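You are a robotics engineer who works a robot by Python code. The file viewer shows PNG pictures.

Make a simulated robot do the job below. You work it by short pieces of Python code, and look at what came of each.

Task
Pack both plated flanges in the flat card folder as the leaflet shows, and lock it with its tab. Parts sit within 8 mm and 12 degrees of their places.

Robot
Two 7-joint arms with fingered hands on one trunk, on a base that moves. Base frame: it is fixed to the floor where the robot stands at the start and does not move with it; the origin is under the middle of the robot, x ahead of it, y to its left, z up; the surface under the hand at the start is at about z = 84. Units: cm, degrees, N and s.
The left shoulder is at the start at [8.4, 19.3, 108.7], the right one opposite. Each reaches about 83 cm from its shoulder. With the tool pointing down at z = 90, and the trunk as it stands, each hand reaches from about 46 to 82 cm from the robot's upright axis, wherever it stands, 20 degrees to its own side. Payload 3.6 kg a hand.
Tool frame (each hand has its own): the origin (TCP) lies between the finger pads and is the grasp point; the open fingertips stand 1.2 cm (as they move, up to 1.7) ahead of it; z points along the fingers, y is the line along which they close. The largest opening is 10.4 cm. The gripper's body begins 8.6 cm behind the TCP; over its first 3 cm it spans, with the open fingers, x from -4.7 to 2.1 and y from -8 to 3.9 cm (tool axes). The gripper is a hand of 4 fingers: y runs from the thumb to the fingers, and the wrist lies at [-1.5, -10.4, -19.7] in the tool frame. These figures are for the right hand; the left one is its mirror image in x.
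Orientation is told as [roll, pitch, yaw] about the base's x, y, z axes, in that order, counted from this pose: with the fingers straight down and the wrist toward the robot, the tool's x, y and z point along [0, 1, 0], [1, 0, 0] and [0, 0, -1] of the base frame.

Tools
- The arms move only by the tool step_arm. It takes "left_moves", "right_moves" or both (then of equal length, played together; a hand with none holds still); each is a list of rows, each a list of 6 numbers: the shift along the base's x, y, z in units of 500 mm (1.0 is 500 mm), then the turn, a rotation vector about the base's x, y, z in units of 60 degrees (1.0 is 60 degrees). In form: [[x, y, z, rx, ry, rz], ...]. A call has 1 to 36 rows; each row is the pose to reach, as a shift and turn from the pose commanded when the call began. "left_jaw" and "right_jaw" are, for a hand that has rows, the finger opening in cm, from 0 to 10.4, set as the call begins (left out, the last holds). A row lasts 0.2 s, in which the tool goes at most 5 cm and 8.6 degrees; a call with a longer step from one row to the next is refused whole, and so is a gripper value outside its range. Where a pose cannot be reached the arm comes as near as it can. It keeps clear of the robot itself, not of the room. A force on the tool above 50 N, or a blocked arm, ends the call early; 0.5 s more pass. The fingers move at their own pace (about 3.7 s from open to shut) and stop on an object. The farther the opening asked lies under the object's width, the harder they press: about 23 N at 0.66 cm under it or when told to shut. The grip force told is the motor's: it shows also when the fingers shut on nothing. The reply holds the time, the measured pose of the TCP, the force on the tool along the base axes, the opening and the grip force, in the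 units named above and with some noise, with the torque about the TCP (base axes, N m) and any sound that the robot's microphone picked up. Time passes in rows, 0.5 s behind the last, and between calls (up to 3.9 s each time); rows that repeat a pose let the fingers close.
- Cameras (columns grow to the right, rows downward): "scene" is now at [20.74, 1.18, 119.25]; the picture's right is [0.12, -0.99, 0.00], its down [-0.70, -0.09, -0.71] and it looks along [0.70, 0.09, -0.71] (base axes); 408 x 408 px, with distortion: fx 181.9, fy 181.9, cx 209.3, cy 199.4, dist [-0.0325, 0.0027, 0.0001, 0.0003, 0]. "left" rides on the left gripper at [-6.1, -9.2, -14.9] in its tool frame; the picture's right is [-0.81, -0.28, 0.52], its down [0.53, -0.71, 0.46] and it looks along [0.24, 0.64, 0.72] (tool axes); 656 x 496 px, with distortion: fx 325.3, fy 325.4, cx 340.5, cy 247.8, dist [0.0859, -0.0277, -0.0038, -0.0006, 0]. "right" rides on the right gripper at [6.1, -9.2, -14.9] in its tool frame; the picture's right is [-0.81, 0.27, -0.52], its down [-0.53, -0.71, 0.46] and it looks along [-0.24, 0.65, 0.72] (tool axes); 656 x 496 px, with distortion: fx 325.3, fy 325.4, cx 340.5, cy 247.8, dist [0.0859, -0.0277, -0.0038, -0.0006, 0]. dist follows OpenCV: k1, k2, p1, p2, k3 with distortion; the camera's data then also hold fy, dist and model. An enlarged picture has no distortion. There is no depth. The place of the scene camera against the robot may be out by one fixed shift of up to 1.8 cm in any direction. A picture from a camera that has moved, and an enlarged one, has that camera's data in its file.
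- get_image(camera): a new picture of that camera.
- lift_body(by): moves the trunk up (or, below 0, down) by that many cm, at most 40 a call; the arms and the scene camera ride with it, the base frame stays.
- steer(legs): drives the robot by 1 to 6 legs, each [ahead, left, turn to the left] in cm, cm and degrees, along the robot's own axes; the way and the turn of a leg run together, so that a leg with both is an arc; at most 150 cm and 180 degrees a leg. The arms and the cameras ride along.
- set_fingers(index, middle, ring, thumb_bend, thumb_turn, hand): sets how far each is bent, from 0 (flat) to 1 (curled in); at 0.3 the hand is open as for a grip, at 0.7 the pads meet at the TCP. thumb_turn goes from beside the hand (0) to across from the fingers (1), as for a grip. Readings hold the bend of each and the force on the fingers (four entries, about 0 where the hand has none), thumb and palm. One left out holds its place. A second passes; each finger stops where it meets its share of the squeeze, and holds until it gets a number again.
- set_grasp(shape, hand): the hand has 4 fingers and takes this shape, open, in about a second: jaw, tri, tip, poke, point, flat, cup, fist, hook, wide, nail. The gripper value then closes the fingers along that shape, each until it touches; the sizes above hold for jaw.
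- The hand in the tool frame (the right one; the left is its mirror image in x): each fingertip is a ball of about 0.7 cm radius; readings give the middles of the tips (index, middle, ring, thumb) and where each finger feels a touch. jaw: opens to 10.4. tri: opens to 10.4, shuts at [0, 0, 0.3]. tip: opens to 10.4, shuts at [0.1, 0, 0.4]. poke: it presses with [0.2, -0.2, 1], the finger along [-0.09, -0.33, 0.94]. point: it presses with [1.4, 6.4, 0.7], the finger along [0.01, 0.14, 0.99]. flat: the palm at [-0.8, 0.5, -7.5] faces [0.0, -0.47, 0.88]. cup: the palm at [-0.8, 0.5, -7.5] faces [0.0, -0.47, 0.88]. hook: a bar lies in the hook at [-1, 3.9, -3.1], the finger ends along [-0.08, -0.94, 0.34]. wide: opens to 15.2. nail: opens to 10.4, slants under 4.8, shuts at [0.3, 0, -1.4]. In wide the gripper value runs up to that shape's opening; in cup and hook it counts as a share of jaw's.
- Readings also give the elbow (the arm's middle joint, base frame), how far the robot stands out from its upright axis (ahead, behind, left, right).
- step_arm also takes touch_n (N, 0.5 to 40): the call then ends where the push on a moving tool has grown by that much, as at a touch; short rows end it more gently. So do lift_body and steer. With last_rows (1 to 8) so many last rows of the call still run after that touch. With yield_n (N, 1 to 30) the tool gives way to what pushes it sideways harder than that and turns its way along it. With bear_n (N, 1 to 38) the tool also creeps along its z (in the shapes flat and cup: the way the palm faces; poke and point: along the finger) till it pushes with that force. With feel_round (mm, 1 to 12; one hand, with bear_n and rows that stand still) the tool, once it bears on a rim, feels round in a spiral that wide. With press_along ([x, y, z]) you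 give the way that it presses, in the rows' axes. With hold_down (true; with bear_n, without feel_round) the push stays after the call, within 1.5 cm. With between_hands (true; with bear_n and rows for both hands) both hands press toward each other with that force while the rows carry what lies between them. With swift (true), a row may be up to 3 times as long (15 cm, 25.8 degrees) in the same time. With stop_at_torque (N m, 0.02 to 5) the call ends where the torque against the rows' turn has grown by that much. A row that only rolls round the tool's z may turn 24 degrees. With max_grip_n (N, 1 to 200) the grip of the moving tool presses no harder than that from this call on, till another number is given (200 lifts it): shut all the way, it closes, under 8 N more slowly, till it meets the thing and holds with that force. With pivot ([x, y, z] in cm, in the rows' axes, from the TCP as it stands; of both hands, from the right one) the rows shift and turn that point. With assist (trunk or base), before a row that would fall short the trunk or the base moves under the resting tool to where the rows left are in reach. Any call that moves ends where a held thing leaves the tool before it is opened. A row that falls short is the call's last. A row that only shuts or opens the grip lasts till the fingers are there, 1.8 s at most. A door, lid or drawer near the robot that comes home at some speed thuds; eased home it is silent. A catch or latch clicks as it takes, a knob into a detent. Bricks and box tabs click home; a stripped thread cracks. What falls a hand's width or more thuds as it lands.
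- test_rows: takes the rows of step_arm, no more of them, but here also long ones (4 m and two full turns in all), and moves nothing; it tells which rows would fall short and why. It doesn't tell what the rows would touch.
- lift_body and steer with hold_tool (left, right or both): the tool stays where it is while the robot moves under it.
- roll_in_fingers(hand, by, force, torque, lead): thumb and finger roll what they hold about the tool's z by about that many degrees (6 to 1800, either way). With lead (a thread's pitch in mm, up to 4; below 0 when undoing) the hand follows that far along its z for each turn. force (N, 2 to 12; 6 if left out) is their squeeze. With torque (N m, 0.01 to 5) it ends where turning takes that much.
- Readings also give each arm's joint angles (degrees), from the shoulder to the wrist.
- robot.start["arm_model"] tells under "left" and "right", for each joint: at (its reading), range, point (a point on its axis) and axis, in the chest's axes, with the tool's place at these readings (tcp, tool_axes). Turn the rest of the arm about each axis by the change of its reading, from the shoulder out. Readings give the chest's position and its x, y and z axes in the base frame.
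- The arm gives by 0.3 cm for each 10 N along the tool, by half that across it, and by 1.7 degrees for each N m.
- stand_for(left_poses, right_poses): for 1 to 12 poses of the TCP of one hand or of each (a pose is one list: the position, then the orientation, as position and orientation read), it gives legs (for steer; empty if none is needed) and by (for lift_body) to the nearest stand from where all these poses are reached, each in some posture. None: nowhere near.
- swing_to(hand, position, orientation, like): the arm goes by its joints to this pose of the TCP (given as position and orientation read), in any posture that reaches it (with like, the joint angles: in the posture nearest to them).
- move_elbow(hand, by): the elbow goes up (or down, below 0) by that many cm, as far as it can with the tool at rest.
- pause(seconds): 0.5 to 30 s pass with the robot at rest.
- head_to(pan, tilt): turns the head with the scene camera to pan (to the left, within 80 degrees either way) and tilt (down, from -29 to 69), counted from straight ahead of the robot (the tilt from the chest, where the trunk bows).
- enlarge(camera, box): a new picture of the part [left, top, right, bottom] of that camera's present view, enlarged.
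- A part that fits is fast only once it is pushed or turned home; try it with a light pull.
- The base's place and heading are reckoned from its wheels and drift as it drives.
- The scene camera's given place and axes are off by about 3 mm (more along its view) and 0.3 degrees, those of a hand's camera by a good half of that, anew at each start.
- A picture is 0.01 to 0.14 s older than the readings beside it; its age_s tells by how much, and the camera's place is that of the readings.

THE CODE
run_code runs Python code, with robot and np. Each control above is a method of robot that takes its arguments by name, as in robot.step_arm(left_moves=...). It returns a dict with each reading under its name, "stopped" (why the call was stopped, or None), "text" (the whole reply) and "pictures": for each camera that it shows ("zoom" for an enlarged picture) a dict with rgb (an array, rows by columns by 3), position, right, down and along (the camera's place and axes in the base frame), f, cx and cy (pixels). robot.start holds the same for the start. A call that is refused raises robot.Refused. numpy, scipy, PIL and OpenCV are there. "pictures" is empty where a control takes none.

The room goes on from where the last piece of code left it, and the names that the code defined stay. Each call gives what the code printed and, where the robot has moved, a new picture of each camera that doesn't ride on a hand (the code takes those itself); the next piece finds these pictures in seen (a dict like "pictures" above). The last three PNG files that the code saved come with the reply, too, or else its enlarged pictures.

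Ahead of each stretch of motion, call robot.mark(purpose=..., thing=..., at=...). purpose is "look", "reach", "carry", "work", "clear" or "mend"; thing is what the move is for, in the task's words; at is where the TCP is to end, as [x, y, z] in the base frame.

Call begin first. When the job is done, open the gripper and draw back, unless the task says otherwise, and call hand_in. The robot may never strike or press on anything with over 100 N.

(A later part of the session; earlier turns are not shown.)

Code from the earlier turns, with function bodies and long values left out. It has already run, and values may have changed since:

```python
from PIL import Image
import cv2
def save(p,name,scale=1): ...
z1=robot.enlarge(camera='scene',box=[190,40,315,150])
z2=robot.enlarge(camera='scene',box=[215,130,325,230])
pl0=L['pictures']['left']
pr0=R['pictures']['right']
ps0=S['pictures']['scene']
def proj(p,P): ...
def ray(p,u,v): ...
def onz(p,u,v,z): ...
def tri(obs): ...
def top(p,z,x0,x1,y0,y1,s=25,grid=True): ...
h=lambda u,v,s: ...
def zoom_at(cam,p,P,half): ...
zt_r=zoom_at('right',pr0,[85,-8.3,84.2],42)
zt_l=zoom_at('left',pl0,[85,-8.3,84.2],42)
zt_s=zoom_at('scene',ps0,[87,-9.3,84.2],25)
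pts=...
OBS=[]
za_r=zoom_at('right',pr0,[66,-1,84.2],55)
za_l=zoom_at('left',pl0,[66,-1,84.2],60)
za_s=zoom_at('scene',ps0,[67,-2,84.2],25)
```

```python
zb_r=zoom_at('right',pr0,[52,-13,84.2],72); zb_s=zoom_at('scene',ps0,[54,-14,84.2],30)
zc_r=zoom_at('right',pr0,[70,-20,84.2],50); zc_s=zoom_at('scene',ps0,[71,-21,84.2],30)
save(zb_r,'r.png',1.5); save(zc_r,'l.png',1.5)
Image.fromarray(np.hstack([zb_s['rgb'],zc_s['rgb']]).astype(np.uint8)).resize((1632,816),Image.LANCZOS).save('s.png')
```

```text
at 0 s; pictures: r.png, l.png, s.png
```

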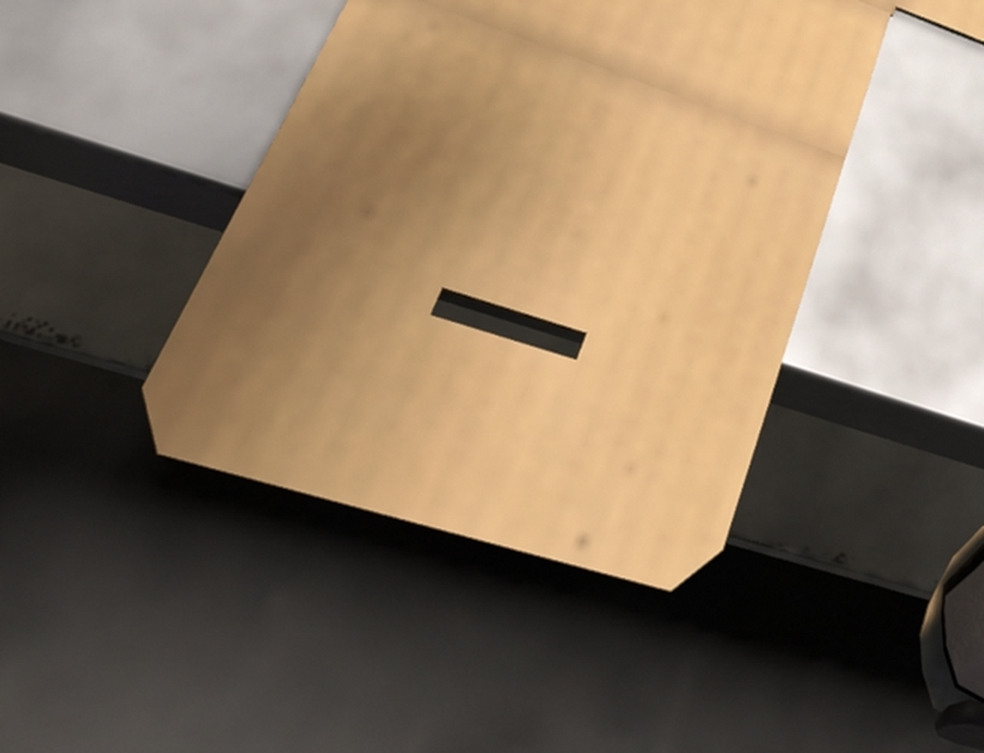

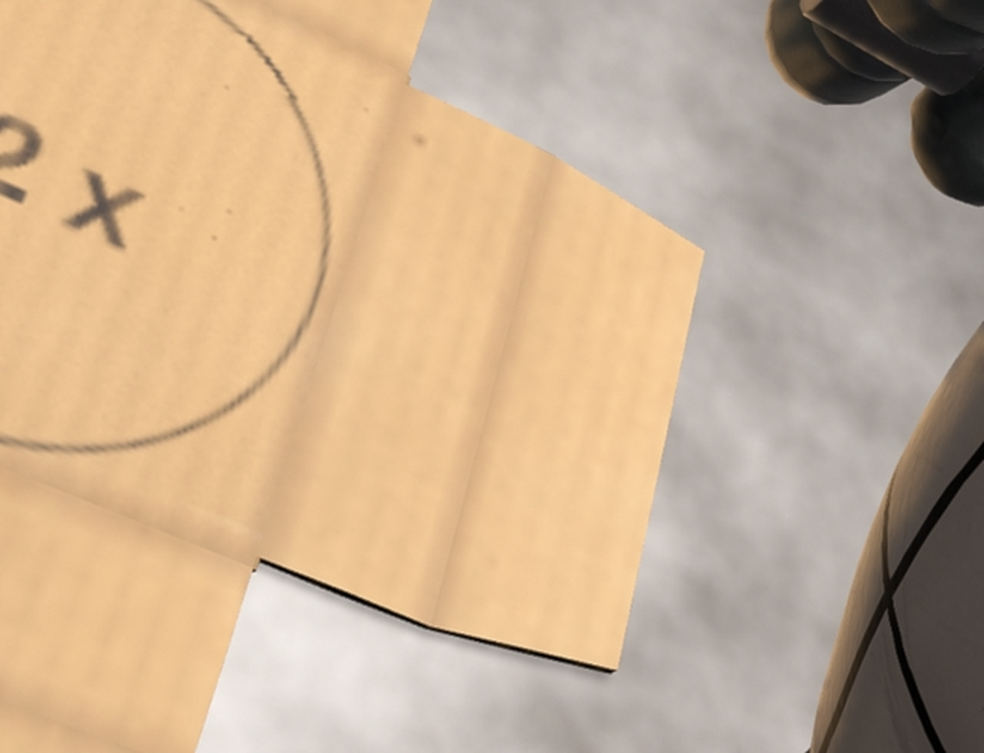

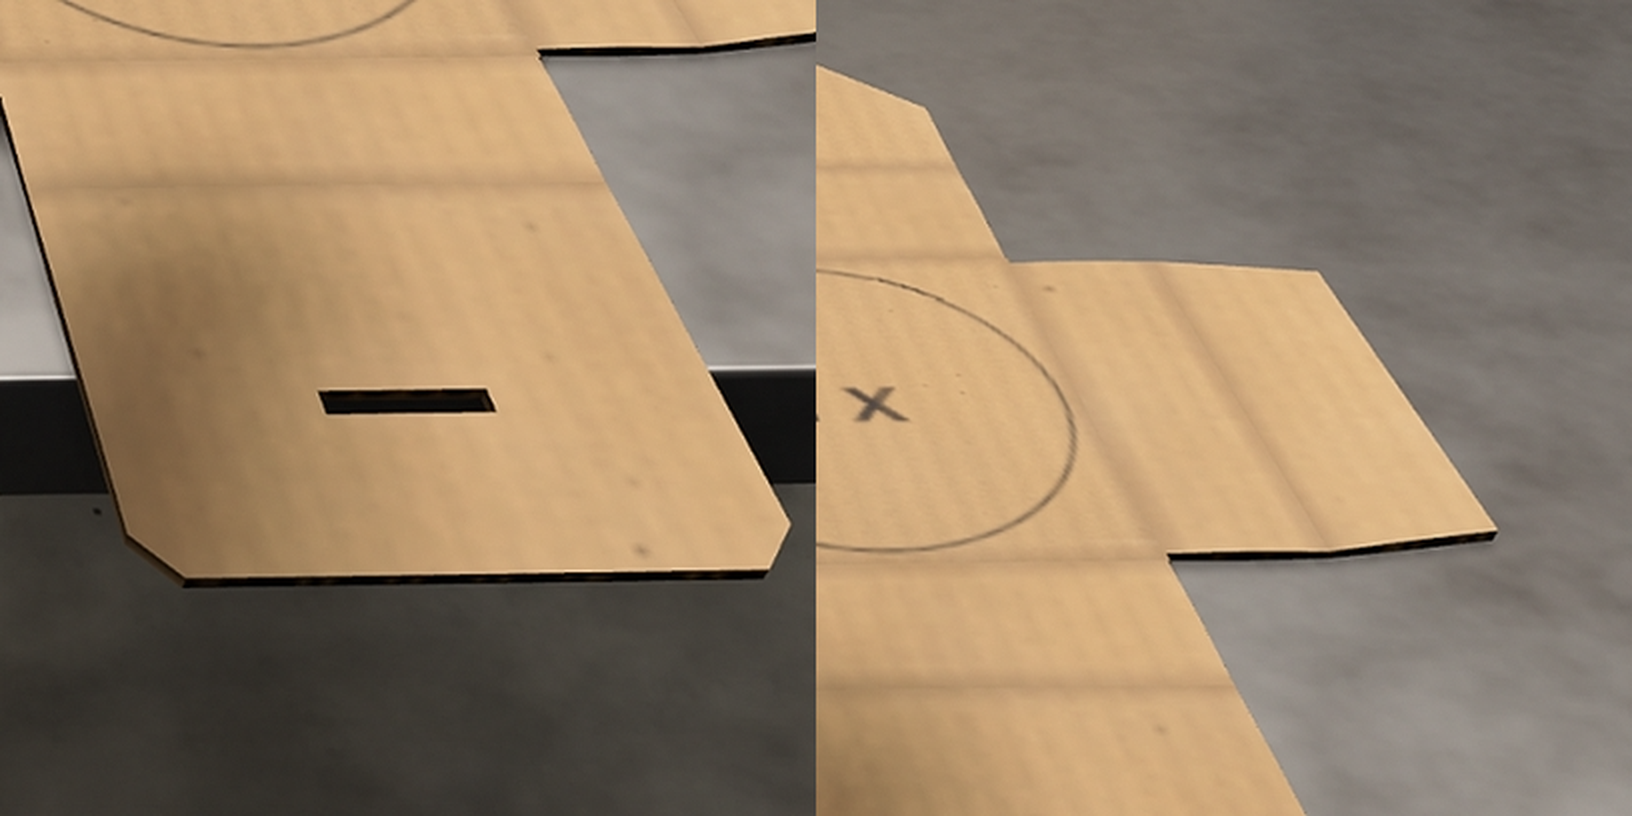

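```python
for r,l,s in [((454,57),(166,340),(177,203)),((177,444),(481,573),(218,523)),((394,566),(662,470),(444,543)),((592,647),(806,361),(645,541)),((422,495),(594,437),(421,489)),((709,440),(617,244),(603,371))]:
    OBS.append({'r':(za_r,*h(*r,1.5)),'l':(za_l,*h(*l,1.5)),'s':(za_s,*h(*s,2))})
for r,s in [((442,288),(318,391)),((587,333),(487,388)),((577,359),(496,411)),((431,314),(326,414)),((157,454),(185,578)),((671,591),(768,570)),((724,549),(790,524)),((142,387),(127,534)),((582,541),(642,550)),((752,181),(532,227))]:
    OBS.append({'r':(zb_r,*h(*r,1.5)),'s':(zb_s,*h(*s,2))})
for r,s in [((704,251),(1319-816,271)),((615,668),(1497-816,531)),((260,558),(1168-816,552)),((419,141),(1049-816,289))]:
    OBS.append({'r':(zc_r,*h(*r,1.5)),'s':(zc_s,*h(*s,2))})
from scipy.optimize import least_squares
from scipy.spatial.transform import Rotation as Rot
def corr(p,c):
    # c: dpos (camera axes), drot (camera axes, deg)
    M=np.stack([p['right'],p['down'],p['along']],1); q=dict(p)
    q['position']=np.asarray(p['position'])+M@c[:3]
    M2=M@Rot.from_rotvec(np.radians(c[3:6])).as_matrix()
    q['right'],q['down'],q['along']=M2.T
    return q
def res(x):
    C={'r':x[0:6],'l':x[6:12],'s':x[12:18]}; zc=x[18]; P=x[19:].reshape(-1,3); out=[]
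    for o,X in zip(OBS,P):
        for k,(p,u,v) in o.items():
            out+=list((proj(corr(p,C[k]),X)-[u,v])/0.8)
        out.append((X[2]-zc)/0.05)
    for k in 'rl': out+=list(C[k][:3]/0.15)+list(C[k][3:]/0.17)
    out+=list(C['s'][:3]/1.0)+list(C['s'][3:]/0.3)
    return np.array(out)
x0=np.r_[np.zeros(18),84.2,np.concatenate([onz(*o['r'],84.2) for o in OBS])]
sol=least_squares(res,x0); x=sol.x; print(sol.cost); CAL={'right':x[:6],'left':x[6:12],'scene':x[12:18]}; print(CAL,x[18]); PT=x[19:].reshape(-1,3); print(PT)
zf1_l=zoom_at('left',pl0,[63,19.5,85.5],45); zf2_l=zoom_at('left',pl0,[80.5,24,85.5],42)
zf1_s=zoom_at('scene',ps0,[64.5,19.5,85],22); zf2_s=zoom_at('scene',ps0,[82.5,24,85],22); zf2_r=zoom_at('right',pr0,[80.5,24,85.5],55)
Image.fromarray(np.hstack([zf1_s['rgb'],zf2_s['rgb']]).astype(np.uint8)).resize((1632,816),Image.LANCZOS).save('s.png')
save(zf1_l,'l.png',1.5); save(zf2_l,'r.png',1.5)
```

```text
11.2368340495965
{'right': array([ 0.04,  0.  , -0.08,  0.18,  0.02, -0.09]), 'left': array([ 0.02, -0.  ,  0.06,  0.07,  0.01,  0.15]), 'scene': array([-0.65,  0.76,  0.89,  0.08, -0.1 , -0.01])} 84.06834765083256
[[ 81.31  -2.77  84.07]
 [ 84.7   -5.29  84.06]
 [ 85.57 -11.23  84.07]
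 [ 83.05 -14.58  84.07]
 [ 86.98  -7.07  84.06]
 [ 87.23  -8.86  84.09]
 [ 85.    -6.85  84.03]
 [ 85.39  -9.64  84.07]
 [ 72.11   3.62  84.05]
 [ 61.99   2.15  84.08]
 [ 61.96  -1.9   84.08]
 [ 62.47  -5.44  84.06]
 [ 63.44  -1.46  84.08]
 [ 67.46  -4.85  84.07]
 [ 53.31 -11.26  84.08]
 [ 53.78 -14.42  84.08]
 [ 53.22 -14.5   84.07]
 [ 52.76 -11.35  84.06]
 [ 48.49  -8.35  84.08]
 [ 49.99 -18.57  84.05]
 [ 51.12 -19.24  84.05]
 [ 49.38  -7.41  84.07]
 [ 50.13 -16.42  84.09]
 [ 58.41 -16.13  84.08]
 [ 76.04 -23.35  84.08]
 [ 65.94 -24.78  84.06]
 [ 64.2  -17.39  84.08]
 [ 74.4  -16.49  84.07]]
at 0 s; pictures: s.png, l.png, r.png
```

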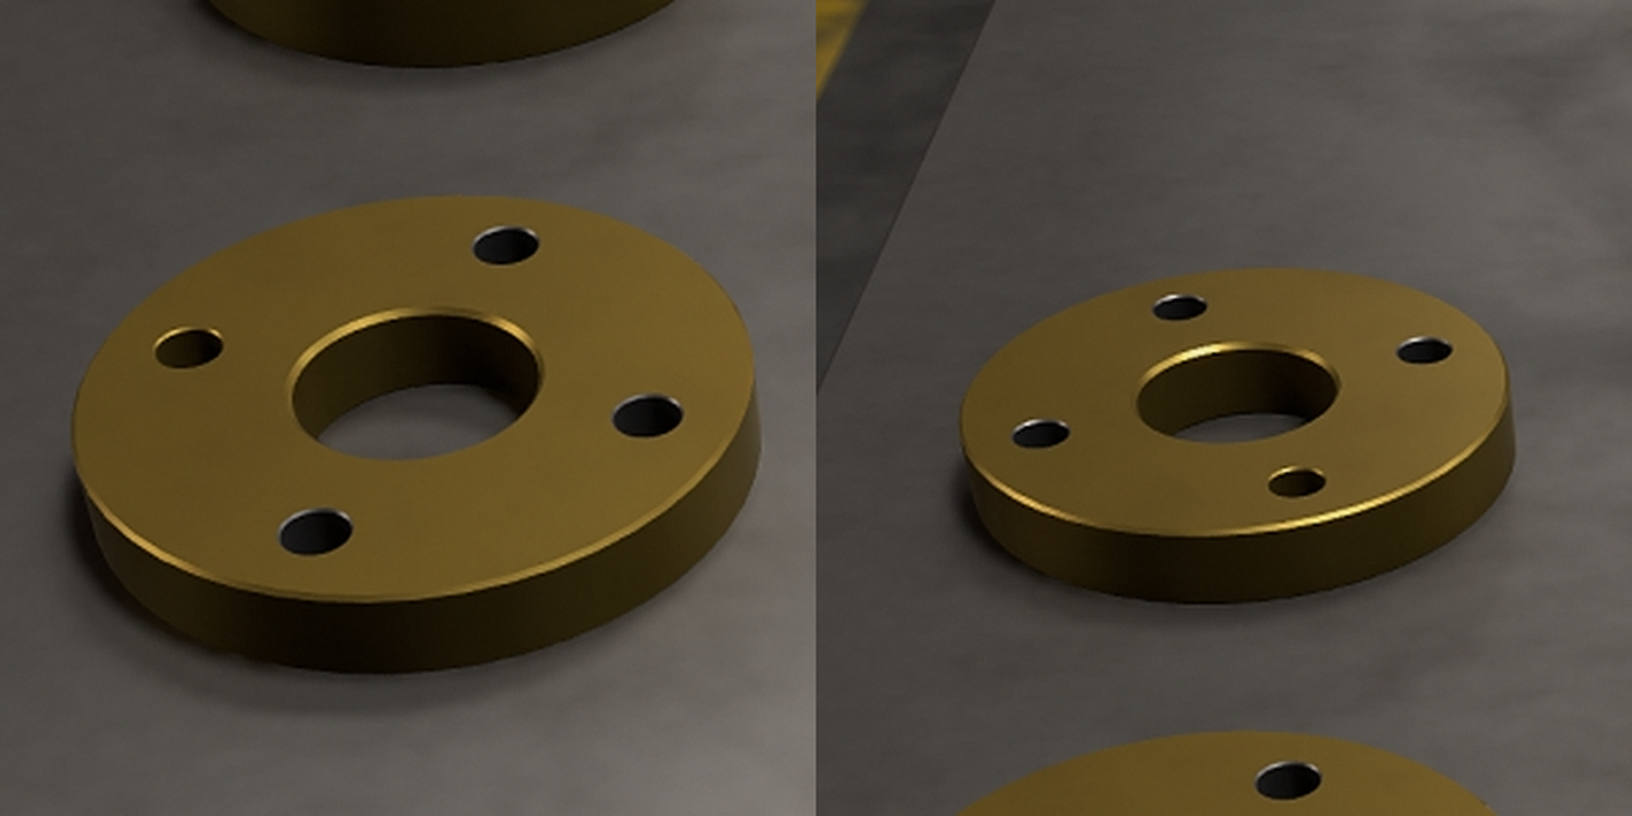

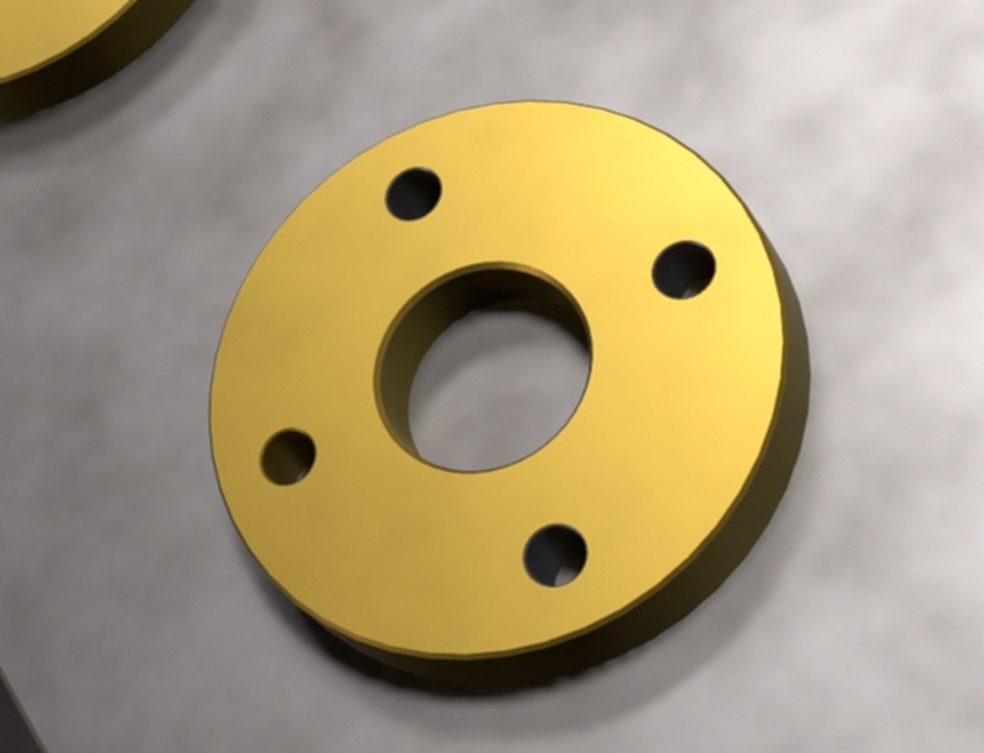

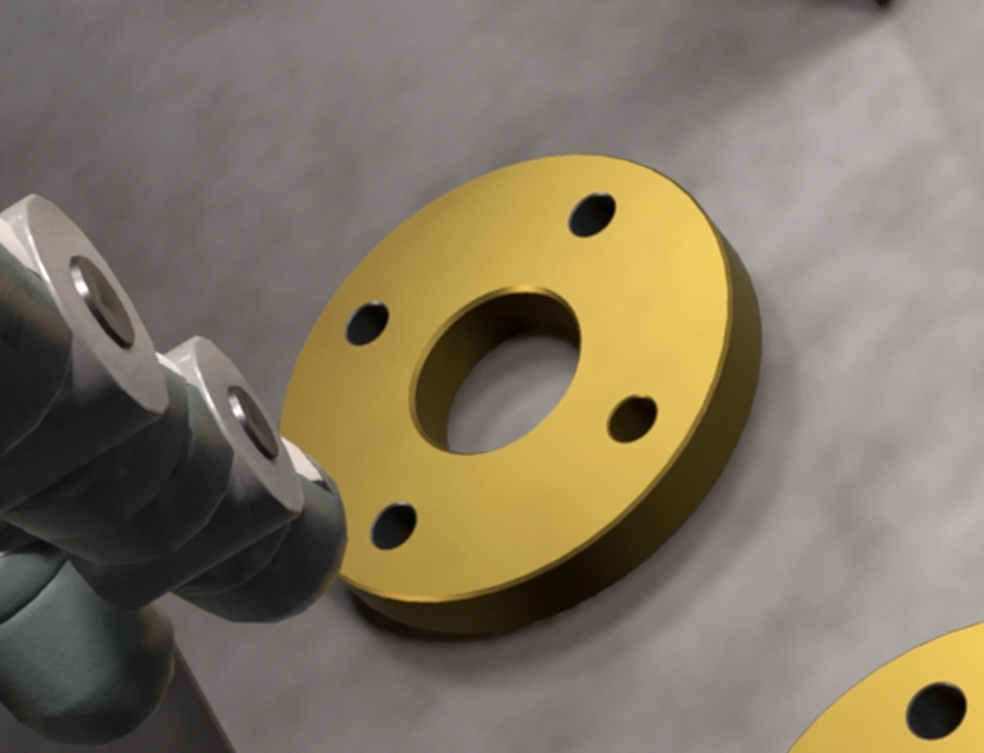

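```python
cl=lambda p:corr(p,CAL['left']); cr=lambda p:corr(p,CAL['right']); cs=lambda p:corr(p,CAL['scene'])
H1=[];H2=[]
for l,s in [((413,193),(505,245)),((683,269),(647,415)),((555,555),(315,531)),((288,456),(188,347))]:
    X,e=tri([(cl(zf1_l),*h(*l,1.5)),(cs(zf1_s),*h(*s,2))]); H1.append(X); print(X,e)
for l,s in [((592,214),(1424-816,350)),((632,418),(1296-816,481)),((393,525),(1041-816,433)),((367,323),(1180-816,306))]:
    X,e=tri([(cl(zf2_l),*h(*l,1.5)),(cs(zf2_s),*h(*s,2))]); H2.append(X); print(X,e)
H1=np.array(H1);H2=np.array(H2);F1=H1.mean(0);F2=H2.mean(0);print(F1,F2)
print(np.degrees(np.arctan2(*(H1-F1)[:,1::-1].T)),np.degrees(np.arctan2(*(H2-F2)[:,1::-1].T)),np.linalg.norm(H1-F1,axis=1))
for uv in [(530,100),(209,410),(460,658),(785,340),(500,262),(374,380),(470,473),(593,350)]:
    print(np.linalg.norm(onz(cl(zf1_l),*h(*uv,1.5),F1[2])-F1))
for z in (83.6,83.8,84.0):
    print(z,np.linalg.norm((onz(cs(zf1_s),*h(380,674,2),z)-F1)[:2]),np.linalg.norm((onz(cs(zf2_s),*h(1210-816,604,2),z)-F2)[:2]))
a=(PT[1]+PT[2])/2-(PT[18]+PT[19])/2; TH=np.degrees(np.arctan2(a[1],a[0])); C0=(PT[8]+PT[9]+PT[24]+PT[25])/4; print(TH,C0)
def setframe(c,th):
    global C0,TH,RB
    C0=np.array([c[0],c[1],0.]);TH=th;RB=Rot.from_euler('z',th,degrees=True).as_matrix()
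setframe(C0,TH)
W=lambda q:C0+np.asarray(q,float)@RB.T
B=lambda P:(np.asarray(P,float)-C0)@RB
print(B(PT))
print('creases',B(onz(cs(zt_s),*h(460,548,2),84.07)),B(onz(cs(zt_s),*h(500,658,2),84.07)),B(onz(cs(zb_s),*h(320,185,2),84.07)),B(onz(cs(zb_s),*h(280,60,2),84.07)),B(onz(cs(za_s),*h(403,345,2),84.07)),B(onz(cs(za_s),*h(645,530,2),84.07)))
print('table edge',B(onz(cs(zb_s),*h(40,378,2),83.77)),B(onz(cs(zb_s),*h(770,369,2),83.77)))
print('leaflet',B(onz(cs(z1['pictures']['zoom']),38,362,83.8)),B(onz(cs(z1['pictures']['zoom']),362,340,83.8)))
for l,s in [((419,53),(15,69))]:
    print(B(tri([(cl(pl0),*h(*l,1.5)),(cs(z1['pictures']['zoom']),*s)])[0]))
print(B(tri([(cr(pr0),*h(700,84,1.5)),(cs(z1['pictures']['zoom']),382,62)])[0]))
print(B(F1),B(F2))
```

```text
[67.51 19.2  85.31] [0.0, 0.0]
[63.07 15.64 85.32] [0.01, 0.01]
[59.49 20.07 85.34] [0.01, 0.01]
[63.92 23.62 85.35] [0.0, 0.0]
[83.04 20.51 85.31] [0.0, 0.0]
[77.44 21.72 85.35] [0.0, 0.0]
[78.71 27.28 85.31] [0.01, 0.01]
[84.21 26.05 85.35] [0.01, 0.01]
[63.5  19.63 85.33] [80.85 23.89 85.33]
[ -6.14 -96.1  173.8   83.95] [ -57.08 -147.51  122.21   32.7 ] [4.04 4.01 4.03 4.01]
5.4623611447746985
5.473911299532846
5.543603367171064
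5.491320734866273
2.065603654787962
2.082903287941652
2.1116910066862924
2.1019347858033877
83.6 5.294853225572104 5.256794054543007
83.8 5.523815429262486 5.589195507854125
84.0 5.7535960180286745 5.922643907642862
8.242208069830461 [ 69.02 -10.59  84.07]
[[ 13.28   5.97  84.07]
 [ 16.28   3.    84.06]
 [ 16.29  -3.01  84.07]
 [ 13.32  -5.96  84.07]
 [ 18.28   0.9   84.06]
 [ 18.28  -0.9   84.09]
 [ 16.35   1.41  84.03]
 [ 16.34  -1.41  84.07]
 [  5.09  13.62  84.05]
 [ -5.13  13.61  84.08]
 [ -5.74   9.61  84.08]
 [ -5.74   6.03  84.06]
 [ -4.21   9.83  84.08]
 [ -0.71   5.91  84.07]
 [-15.64   1.59  84.08]
 [-15.63  -1.61  84.08]
 [-16.19  -1.61  84.07]
 [-16.19   1.58  84.06]
 [-20.     5.16  84.08]
 [-19.98  -5.17  84.05]
 [-18.96  -6.    84.05]
 [-18.98   5.96  84.07]
 [-19.53  -3.07  84.09]
 [-11.29  -3.96  84.08]
 [  5.12 -13.63  84.08]
 [ -5.09 -13.6   84.06]
 [ -5.74  -6.04  84.08]
 [  4.48  -6.61  84.07]]
creases [10.35  0.02 84.07] [ 6.02  0.13 84.07] [-9.98 -0.07 84.07] [-6.02 -0.32 84.07] [ 0.16  9.6  84.07] [-5.44  5.97 84.07]
table edge [-14.93   6.64  83.77] [-14.95  -7.4   83.77]
leaflet [19.61 21.11 83.8 ] [ 24.68 -20.94  83.8 ]
[ 34.44  22.86 110.36]
[ 37.3  -18.2  110.51]
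[-1.13 30.7  85.33] [16.65 32.43 85.33]
at 0 s; pictures: none, as the robot has not moved
```

```python
R0=np.array([[0,1,0],[1,0,0],[0,0,-1.]]).T
def Rof(o): return Rot.from_euler('xyz',o,degrees=True).as_matrix()@R0
def Oof(R): return Rot.from_matrix(R@R0.T).as_euler('xyz',degrees=True)
AM=robot.start['arm_model']
def fk(side,q,all_=False):
    m=AM[side]; Rm=np.eye(3);t=np.zeros(3);pts=[]
    for i in range(7):
        p=np.array(m['point'][i]);a=np.array(m['axis'][i]);a=a/np.linalg.norm(a)
        pts.append(Rm@p+t)
        th=np.radians(q[i]-m['at'][i]);K=np.array([[0,-a[2],a[1]],[a[2],0,-a[0]],[-a[1],a[0],0]])
        Ri=np.eye(3)+np.sin(th)*K+(1-np.cos(th))*K@K
        t=Rm@(p-Ri@p)+t;Rm=Rm@Ri
    P=Rm@np.array(m['tcp'])+t;Rt=Rm@np.array(m['tool_axes']).T
    return (P,Rt,np.array(pts)) if all_ else (P,Rt)
def chest(r): return np.array(r['chest position']),np.array(r['chest axes']).T
def ik(side,P,Rt,ch,q0,wm=0.02):
    cp,cR=ch;Pc=cR.T@(np.asarray(P)-cp);Rc=cR.T@Rt;rg=np.array(AM[side]['range']);mid=rg.mean(1);hw=(rg[:,1]-rg[:,0])/2
    def f(q):
        p,R=fk(side,q);E=Rc@R.T
        return np.r_[p-Pc,30*Rot.from_matrix(E).as_rotvec(),wm*5*((q-mid)/hw)**5,0.0005*(q-q0)]
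    s=least_squares(f,np.clip(q0,rg[:,0]+.5,rg[:,1]-.5),bounds=(rg[:,0],rg[:,1]),max_nfev=60)
    return s.x,np.linalg.norm(s.fun[:6]),np.min(hw-abs(s.x-mid))
st=robot.start
ch=chest(st)
for s in ('left','right'):
    p,R=fk(s,st[s+'_joint angles']);print(ch[0]+ch[1]@p,Oof(ch[1]@R))
def pose(q,yaw,pitch=0,roll=0): return list(map(float,W(q)))+[float(roll),float(pitch),float(yaw+TH)]
LP=[pose([-1.1,30.7,85],0),pose([16.6,32.4,85],-5),pose([0,0,86],-30),pose([0,0,87],-74),pose([0,11,85],-90),pose([0,2,92],-90)]
RP=[pose([0,-11,85],90),pose([0,-2,92],90),pose([-17,0,84],0),pose([17,0,84.5],0),pose([0,0,96],0)]
print(robot.stand_for(left_poses=LP,right_poses=RP))
print(robot.stand_for(left_poses=LP))
print(robot.stand_for(right_poses=RP))
zz=robot.enlarge(camera='right',box=[265,0,345,64])['pictures']['zoom'];save(zz,'a.png',1.5)
zz=robot.enlarge(camera='scene',box=[226,70,256,100])['pictures']['zoom'];save(zz,'b.png',2.5)
```

```text
[ 46.53  20.13 114.49] [-0.01  0.09  0.07]
[ 52.16 -15.72 110.84] [-0.03 -0.01  0.02]
{'stopped': None, 'text': 'legs: [[30.0, -15.0, 0.0]]\nby: 10.0', 'legs': [[30.0, -15.0, 0.0]], 'by': 10.0, 'pictures': {}}
{'stopped': None, 'text': 'legs: [[15.0, 0.0, 0.0]]\nby: 0.0', 'legs': [[15.0, 0.0, 0.0]], 'by': 0.0, 'pictures': {}}
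{'stopped': None, 'text': 'legs: [[30.0, -15.0, 0.0]]\nby: 10.0', 'legs': [[30.0, -15.0, 0.0]], 'by': 10.0, 'pictures': {}}
at 0 s; pictures: scene, a.png, b.png
```

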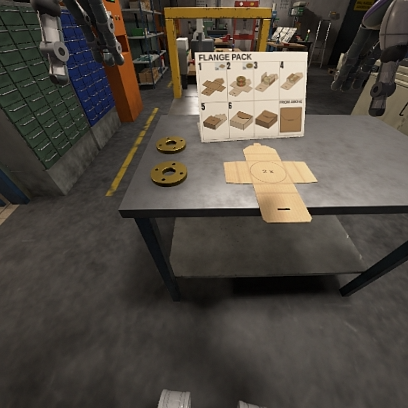

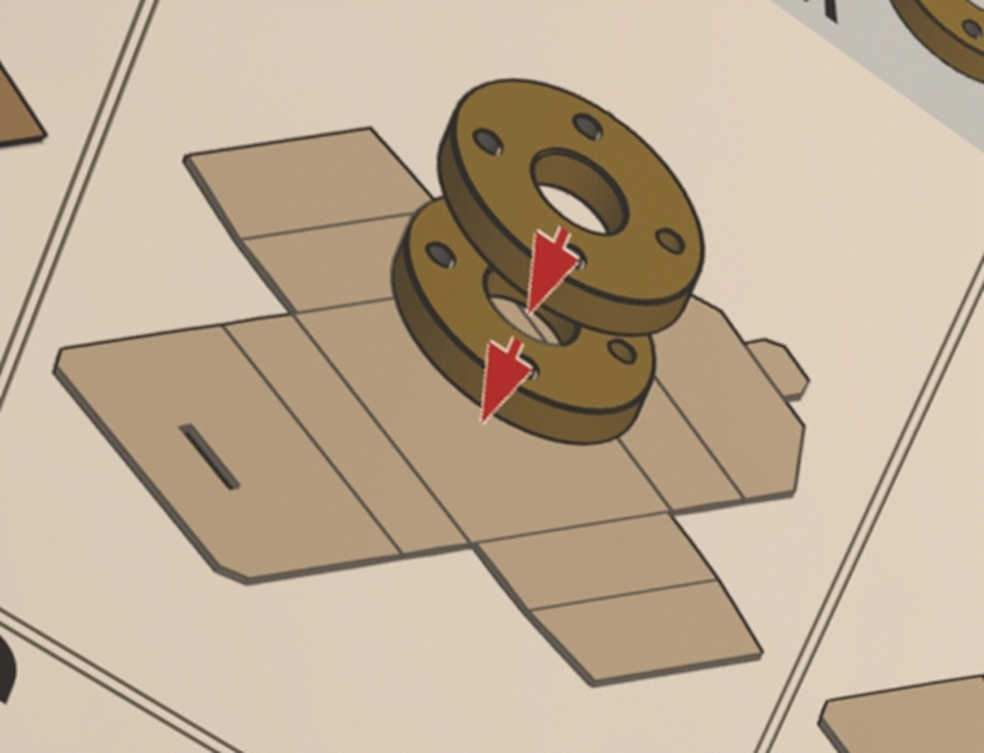

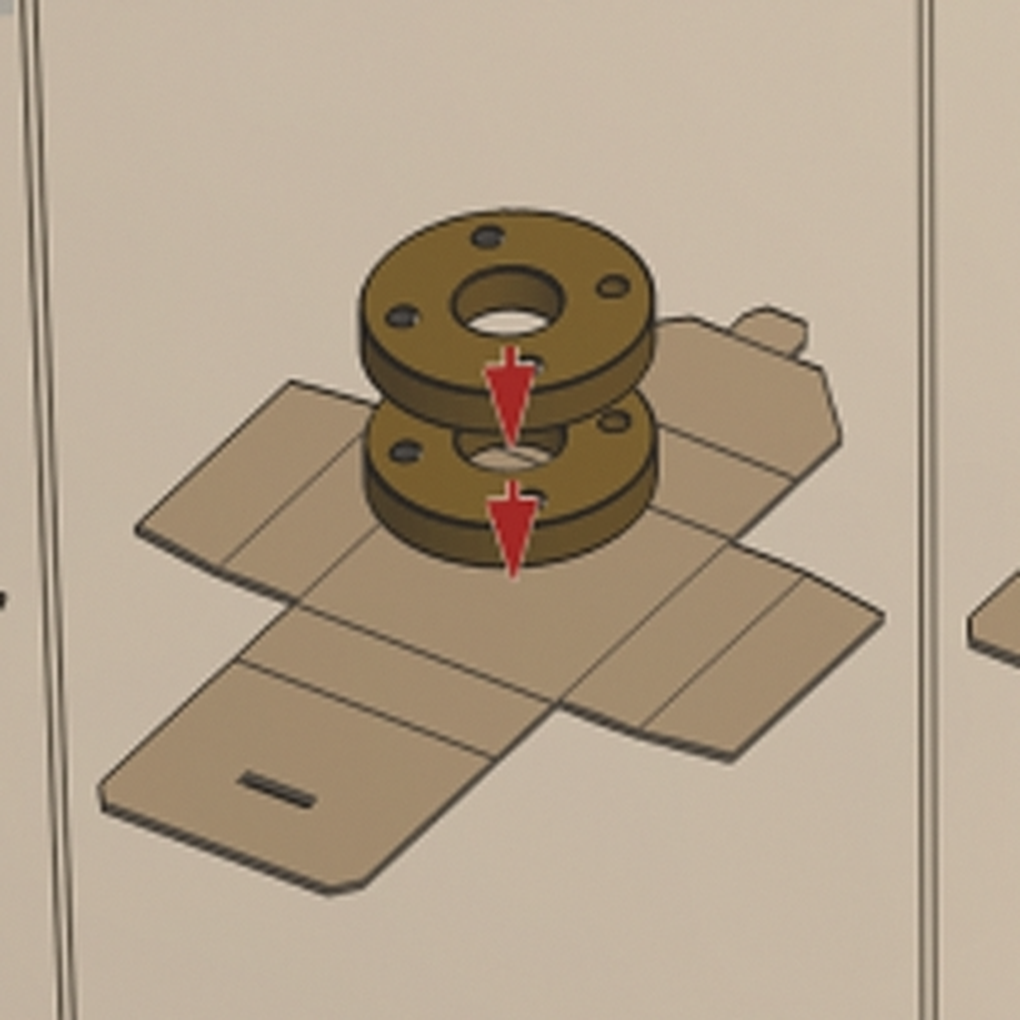

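```python
import time
rng=np.random.default_rng(0)
def chest_at(u,v,z,pitch,head=0):
    return W([u,v,z]),Rot.from_euler('z',TH+head,degrees=True).as_matrix()@Rot.from_euler('y',pitch,degrees=True).as_matrix()
def track(side,poses,ch,q0,n=4):
    q=np.array(q0,float);p,R=fk(side,q);P=ch[0]+ch[1]@p;R=ch[1]@R;out=[]
    for ps in poses:
        P1=np.array(ps[:3]);R1=Rof(ps[3:]);rv=Rot.from_matrix(R1@R.T).as_rotvec()
        for t in np.linspace(0,1,n+1)[1:]:
            q,e,m=ik(side,P+(P1-P)*t,Rot.from_rotvec(rv*t).as_matrix()@R,ch,q)
        P,R=P1,R1;out.append((q.copy(),e,m))
    return out
t=time.time()
for z,pit in [(109.8,33),(119.8,33),(119.8,20),(128,8)]:
  for u in (-52,-45,-38):
    c=chest_at(u,3,z,pit)
    a=track('left',LP,c,st['left_joint angles'],2);b=track('right',RP,c,st['right_joint angles'],2)
    print(z,pit,u,' '.join('%.1f/%d'%(e,m) for q,e,m in a),'|',' '.join('%.1f/%d'%(e,m) for q,e,m in b))
  print(time.time()-t)
for q,e,m in a+b: print(q)
```

```text
109.8 33 -52 0.0/36 0.0/39 0.0/45 0.0/44 0.0/39 0.0/39 | 14.4/0 13.9/0 0.0/7 0.0/25 0.0/34
109.8 33 -45 0.0/20 0.0/56 0.0/32 0.0/45 0.0/44 0.0/43 | 12.0/0 11.1/0 1.7/0 0.0/40 0.0/27
109.8 33 -38 0.0/5 0.0/48 0.0/17 0.0/28 0.0/31 0.0/33 | 9.7/0 8.4/0 5.2/0 0.0/39 0.0/13
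2.8436436653137207
119.8 33 -52 0.0/42 0.0/25 0.0/44 0.0/42 0.0/44 0.0/42 | 6.7/0 5.8/0 0.0/14 0.2/9 0.0/38
119.8 33 -45 0.0/26 0.0/65 0.0/37 0.0/49 0.0/50 0.0/48 | 9.7/0 8.4/0 0.0/4 0.0/36 0.0/26
119.8 33 -38 0.0/12 0.0/54 0.0/22 0.0/32 0.0/36 0.0/35 | 7.4/0 5.4/0 1.2/0 0.0/29 0.0/12
6.605274438858032
119.8 20 -52 0.0/42 0.0/26 0.0/44 0.0/42 0.0/44 0.0/42 | 6.7/0 5.7/0 0.0/14 0.1/9 0.0/39
119.8 20 -45 0.0/26 0.0/66 0.0/37 0.0/49 0.0/51 0.0/48 | 9.6/0 8.3/0 0.0/4 0.0/36 0.0/26
119.8 20 -38 0.0/12 0.0/53 0.0/22 0.0/32 0.0/36 0.0/34 | 7.2/0 5.3/0 1.1/0 0.0/29 0.0/12
9.882231712341309
128 8 -52 0.0/52 1.7/9 0.0/41 0.0/38 0.0/44 0.0/39 | 4.3/0 4.3/0 0.0/3 2.5/9 0.0/28
128 8 -45 0.0/36 0.0/53 0.0/46 0.0/48 0.0/55 0.0/49 | 4.5/0 3.8/0 0.0/0 0.0/30 0.0/24
128 8 -38 0.0/23 0.0/62 0.0/32 0.0/41 0.0/46 0.0/40 | 5.5/0 3.6/0 0.0/1 0.0/22 0.0/16
13.162375450134277
[ 59.81  73.12 -95.78 120.19  12.63 -47.43  83.08]
[ 66.26  52.64 -84.95  79.8   48.26 -35.23  41.57]
[ 55.19  28.57 -84.98 111.26  18.57 -66.76  58.41]
[ 62.2   32.24 -84.21 102.49  60.39 -46.41  -4.63]
[ 56.16  44.37 -75.64  97.4   86.94 -50.95 -50.11]
[ 62.78  34.03 -74.28 103.    78.61 -58.18 -30.29]
[ 102.4    39.28 -147.    107.84 -128.13    1.06 -172.  ]
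[ 115.03   26.45 -147.    113.59 -109.94    2.27 -172.  ]
[  80.69    5.73 -141.43  132.79 -162.23  100.2   -32.09]
[  83.89   16.52 -114.26   76.25 -141.97   51.39  -89.31]
[  97.26   27.47 -115.03  127.42 -142.92   82.01  -68.09]
at 0 s; pictures: none, as the robot has not moved
```

```python
def show(r,keys=None,hand=None):
    global last
    if 'left_position' in r: last=r
    t=r['text'].split('\n')
    if hand: 
        o='right_' if hand=='left' else 'left_'
        t=[l for l in t if not l.startswith(o)]
    print('STOPPED:',r['stopped']);print('\n'.join(t))
robot.mark(purpose='reach',thing='plated flange',at=[63.5,19.6,85.0])
r=robot.lift_body(by=10,hold_tool='both');show(r)
```

```text
STOPPED: None
time: 2.2
left_position: [46.5, 20.27, 114.5]
left_orientation: [0.0, 0.1, 0.0]
left_contact_force: [0.3, 0.4, -0.5]
left_wrist_torque: [-0.02, -0.02, 0.0]
left_width: 10.37
left_grip_force: 0.1
left_shape: jaw
left_bend: [0.3, 0.3, 0.3, 0.3, 0.97]
left_finger forces: [0.0, 0.0, 0.0, 0.1, 0.1, 0.0]
left_fingertips: [[-0.59, 5.88, 0.34], [1.1, 5.87, 0.42], [2.78, 6.0, -0.04], [-0.07, -5.95, 0.18]]
left_joint angles: [114.8, 57.2, -53.8, 123.6, 74.2, -102.4, 58.1]
left_elbow: [25.76, 44.46, 119.47]
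right_position: [52.22, -15.79, 110.83]
right_orientation: [0.1, 0.0, 0.0]
right_contact_force: [0.1, 0.7, -0.3]
right_wrist_torque: [-0.03, 0.03, 0.0]
right_width: 10.35
right_grip_force: 0.1
right_shape: jaw
right_bend: [0.3, 0.3, 0.3, 0.3, 0.97]
right_finger forces: [0.1, 0.1, 0.0, 0.1, 0.0, 0.0]
right_fingertips: [[0.58, 5.76, 0.26], [-1.08, 5.89, 0.44], [-2.69, 5.92, 0.01], [-0.05, -5.92, 0.15]]
right_joint angles: [107.9, 45.2, -54.9, 115.0, -118.4, 101.5, -122.9]
right_elbow: [30.25, -39.59, 116.3]
trunk travel left (down, up): [-41.8, 11.9]
robot x, y, heading: [-0.26, -0.1, -0.2]
stands out: [59.9, 26.0, 51.6, 47.2]
chest position: [4.9, 0.02, 119.24]
chest axes: [[0.8924, 0.0, -0.4513], [0.0, 1.0, 0.0], [0.4513, 0.0, 0.8924]]
head pan, tilt: [7.2, 45.2]
at 2 s; pictures: scene
```

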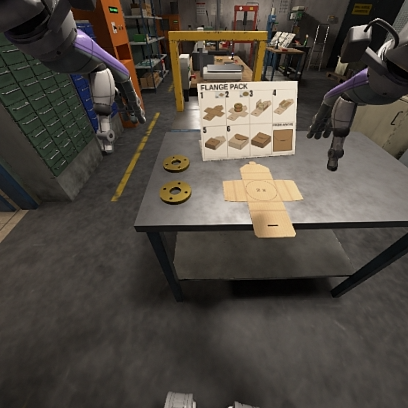

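```python
r=robot.steer(legs=[[16.6,-16.1,8.4]]);show(r)
pl=robot.get_image(camera='left')['pictures']['left']; pr=robot.get_image(camera='right')['pictures']['right']; ps=robot.get_image(camera='scene')['pictures']['scene']
save(pl,'l.png',1.5); save(pr,'r.png',1.5); save(ps,'s.png',2.5)
print(ps['position'],ps['along'])
```

```text
STOPPED: None
time: 4.6
left_position: [61.06, 11.38, 114.59]
left_orientation: [0.0, 0.0, 8.1]
left_contact_force: [0.3, 0.2, 0.3]
left_wrist_torque: [0.0, 0.04, 0.01]
left_width: 10.37
left_grip_force: 0.0
left_shape: jaw
left_bend: [0.3, 0.3, 0.3, 0.3, 0.97]
left_finger forces: [0.1, 0.0, 0.0, 0.0, 0.1, 0.1]
left_fingertips: [[-0.59, 5.88, 0.34], [1.1, 5.87, 0.42], [2.78, 6.0, -0.04], [-0.07, -5.95, 0.18]]
left_joint angles: [114.9, 57.2, -53.8, 123.5, 74.2, -102.5, 58.1]
left_elbow: [36.8, 32.78, 119.33]
right_position: [71.52, -23.39, 110.76]
right_orientation: [-0.1, 0.0, 8.0]
right_contact_force: [-0.5, 0.3, 0.6]
right_wrist_torque: [0.02, 0.02, 0.0]
right_width: 10.35
right_grip_force: 0.0
right_shape: jaw
right_bend: [0.3, 0.3, 0.3, 0.3, 0.97]
right_finger forces: [0.0, 0.0, 0.0, 0.1, 0.0, 0.0]
right_fingertips: [[0.58, 5.76, 0.26], [-1.08, 5.89, 0.44], [-2.69, 5.92, 0.01], [-0.05, -5.92, 0.15]]
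right_joint angles: [108.0, 45.2, -54.9, 115.0, -118.4, 101.5, -122.9]
right_elbow: [53.43, -49.96, 116.49]
trunk travel left (down, up): [-41.7, 12.0]
robot x, y, heading: [17.58, -14.55, 7.9]
stands out: [59.9, 26.0, 51.5, 47.2]
chest position: [22.55, -14.31, 119.32]
chest axes: [[0.8835, 0.1248, -0.4515], [-0.1396, 0.9902, 0.0005], [0.4472, 0.0626, 0.8923]]
head pan, tilt: [7.2, 45.2]
[ 35.59 -11.25 129.23] [ 0.68  0.18 -0.71]
at 5 s; pictures: scene, l.png, r.png, s.png
```

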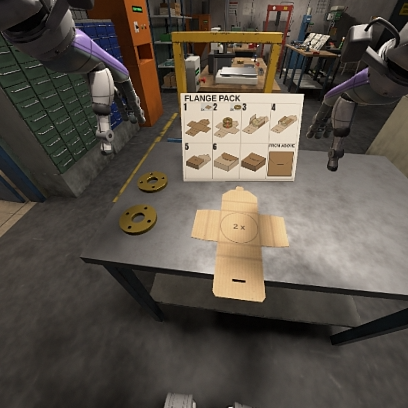

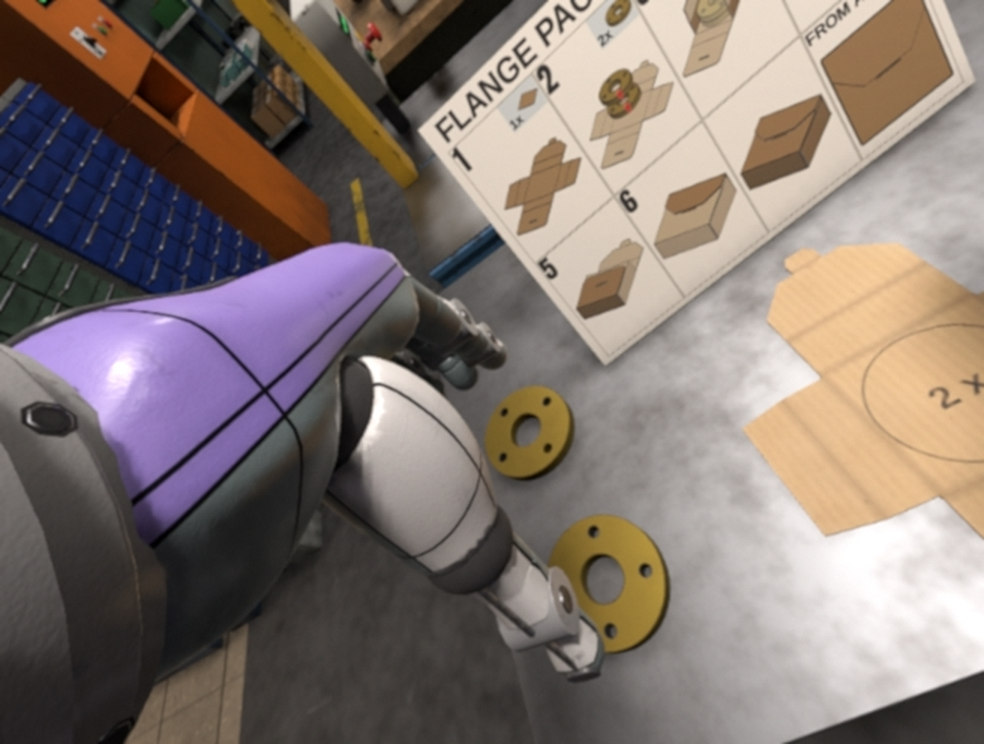

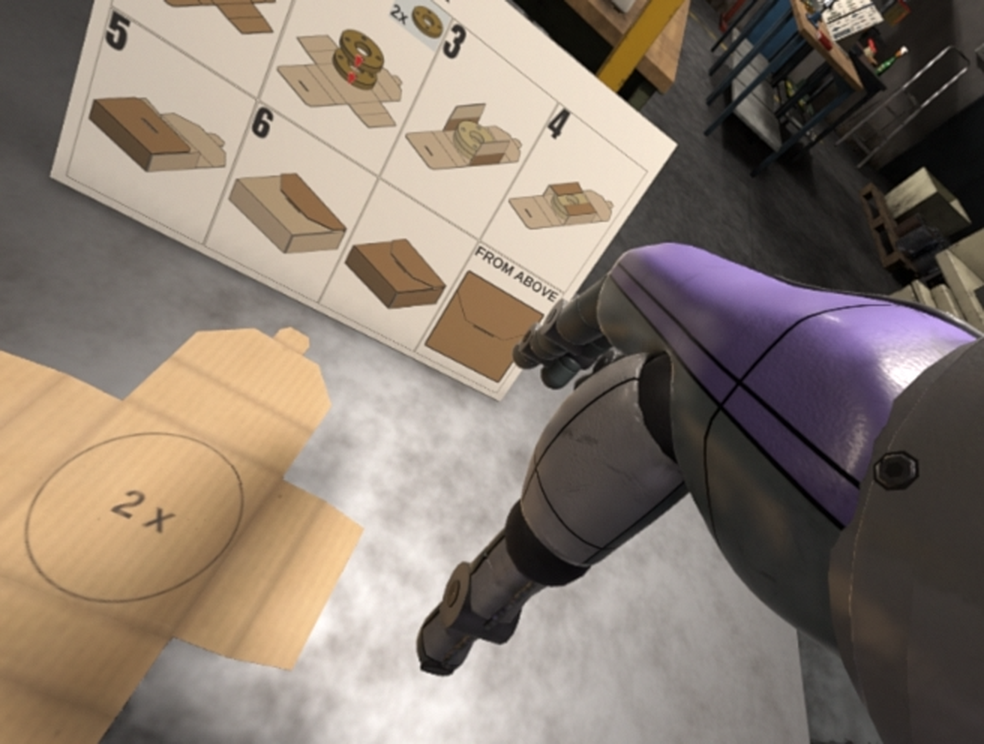

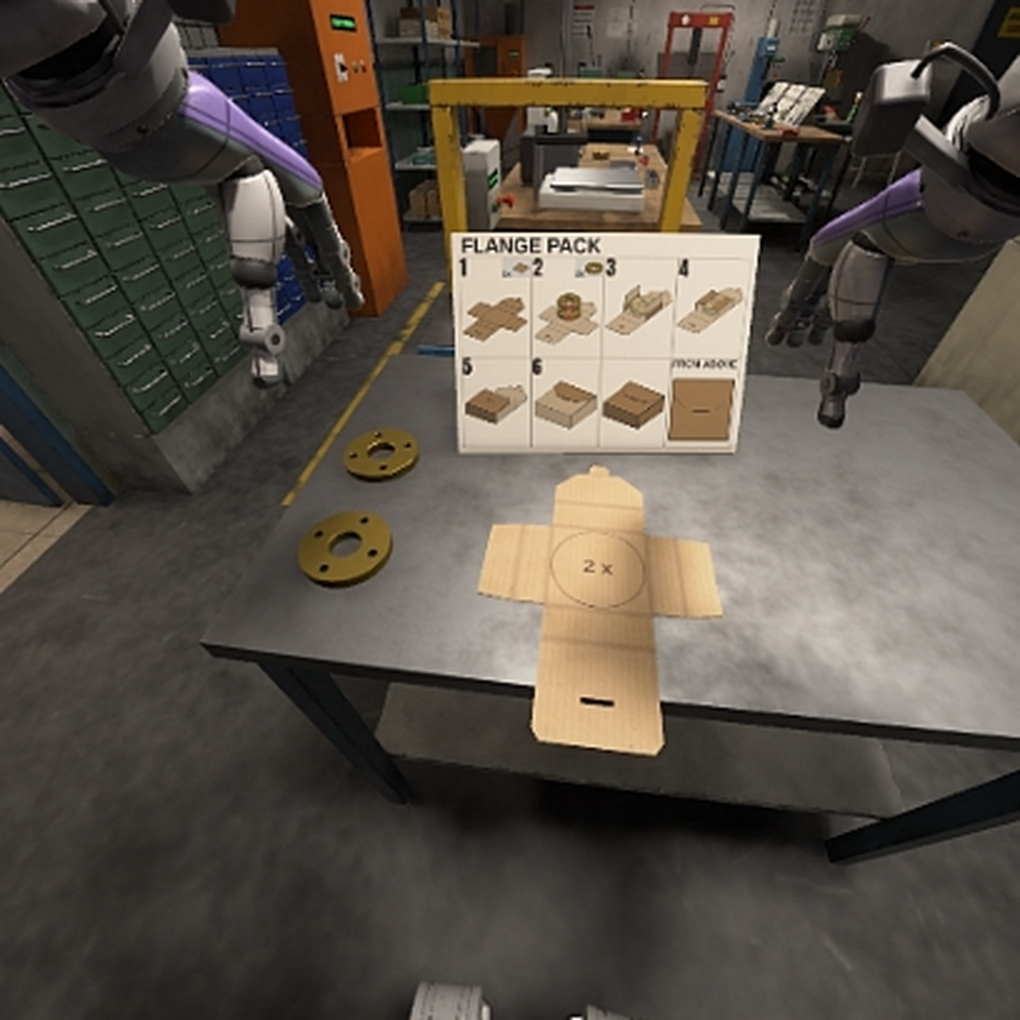

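```python
from scipy.ndimage import map_coordinates, gaussian_filter
half=[(18.28,0.9),(17.78,1.4),(16.3,1.4),(16.3,3.0),(13.3,5.98),(6.0,5.98),(5.74,6.02),(5.74,9.6),(5.11,13.61),(-5.11,13.61),(-5.74,9.6),(-5.74,6.02),(-6,5.98),(-18.97,5.98),(-19.99,5.17)]
POLY=np.array(half+[(u,-v) for u,v in half[::-1]])
def edgeobs(p,zc=84.07,rad=1.0):
    im=np.asarray(p['rgb']).astype(float);c=gaussian_filter(im[...,0]-im[...,2],0.7);H,Wd=c.shape;out=[]
    for i in range(len(POLY)):
        a,b=POLY[i],POLY[(i+1)%len(POLY)];Ln=np.linalg.norm(b-a)
        if Ln<3: continue
        d=(b-a)/Ln;n=np.array([d[1],-d[0]])
        for s in np.arange(1.1,Ln-1.0,0.6):
            ts=np.linspace(-rad,rad,101);Q=a+d*s+ts[:,None]*n
            uv=proj(p,W(np.c_[Q,np.full(101,zc)]))
            if uv.min()<2 or uv[:,0].max()>Wd-3 or uv[:,1].max()>H-3: continue
            v=map_coordinates(c,[uv[:,1],uv[:,0]],order=1)
            if v[:4].mean()<50 or v[-4:].mean()>30: continue
            thr=(v[:4].mean()+v[-4:].mean())/2;k=np.argmax(v<thr);f=(v[k-1]-thr)/(v[k-1]-v[k])
            out.append((a,n,uv[k-1]+(uv[k]-uv[k-1])*f))
    return out
def zbox(cam,p,pts,m=8):
    uv=proj(p,pts);H,Wd=p['rgb'].shape[:2]
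    b=[max(0,uv[:,0].min()-m),max(0,uv[:,1].min()-m),min(Wd,uv[:,0].max()+m),min(H,uv[:,1].max()+m)]
    return robot.enlarge(camera=cam,box=[float(x) for x in b])['pictures']['zoom']
Z={'left':robot.enlarge(camera='left',box=[485,150,656,370])['pictures']['zoom'],'right':robot.enlarge(camera='right',box=[0,205,260,496])['pictures']['zoom'],'scene':robot.enlarge(camera='scene',box=[180,180,300,305])['pictures']['zoom']}
EO={k:edgeobs(corr(Z[k],CAL[k])) for k in Z}
def onzv(p,uv,z):
    d=((uv[:,0]-p['cx'])/p['f'])[:,None]*p['right']+((uv[:,1]-p['cy'])/p['f'])[:,None]*p['down']+p['along']
    return p['position']+d*((z-p['position'][2])/d[:,2])[:,None]
def eres(p,eo,x):
    A=np.array([e[0] for e in eo]);N=np.array([e[1] for e in eo]);UV=np.array([e[2] for e in eo])
    P=onzv(p,UV,x[2])-[x[0],x[1],0];P=P@Rot.from_euler('z',x[3],degrees=True).as_matrix()
    return ((P[:,:2]-A)*N).sum(1)
for k in Z:
    s=least_squares(lambda x:eres(corr(Z[k],CAL[k]),EO[k],x),[C0[0],C0[1],84.07,TH],loss='soft_l1',f_scale=0.03)
    s2=least_squares(lambda x:eres(corr(Z[k],CAL[k]),EO[k],[x[0],x[1],84.07,x[2]]),[C0[0],C0[1],TH],loss='soft_l1',f_scale=0.03)
    print(k,len(EO[k]),s.x,np.std(s.fun),s2.x,np.std(s2.fun))
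zfl=robot.enlarge(camera='left',box=[310,250,460,440])['pictures']['zoom'];save(zfl,'l.png',1.5)
```

```text
left 61 [ 69.2  -10.5   84.35   8.3 ] 0.014523431961130507 [ 69.31 -10.55   8.23] 0.03816225335340592
right 67 [ 69.3  -10.72  84.02   8.41] 0.015873269225473243 [ 69.28 -10.72   8.4 ] 0.014737271728055916
scene 128 [ 69.11 -10.57  84.05   8.32] 0.01973157561184095 [ 69.1  -10.57   8.31] 0.018219567204599912
at 5 s; pictures: l.png
```

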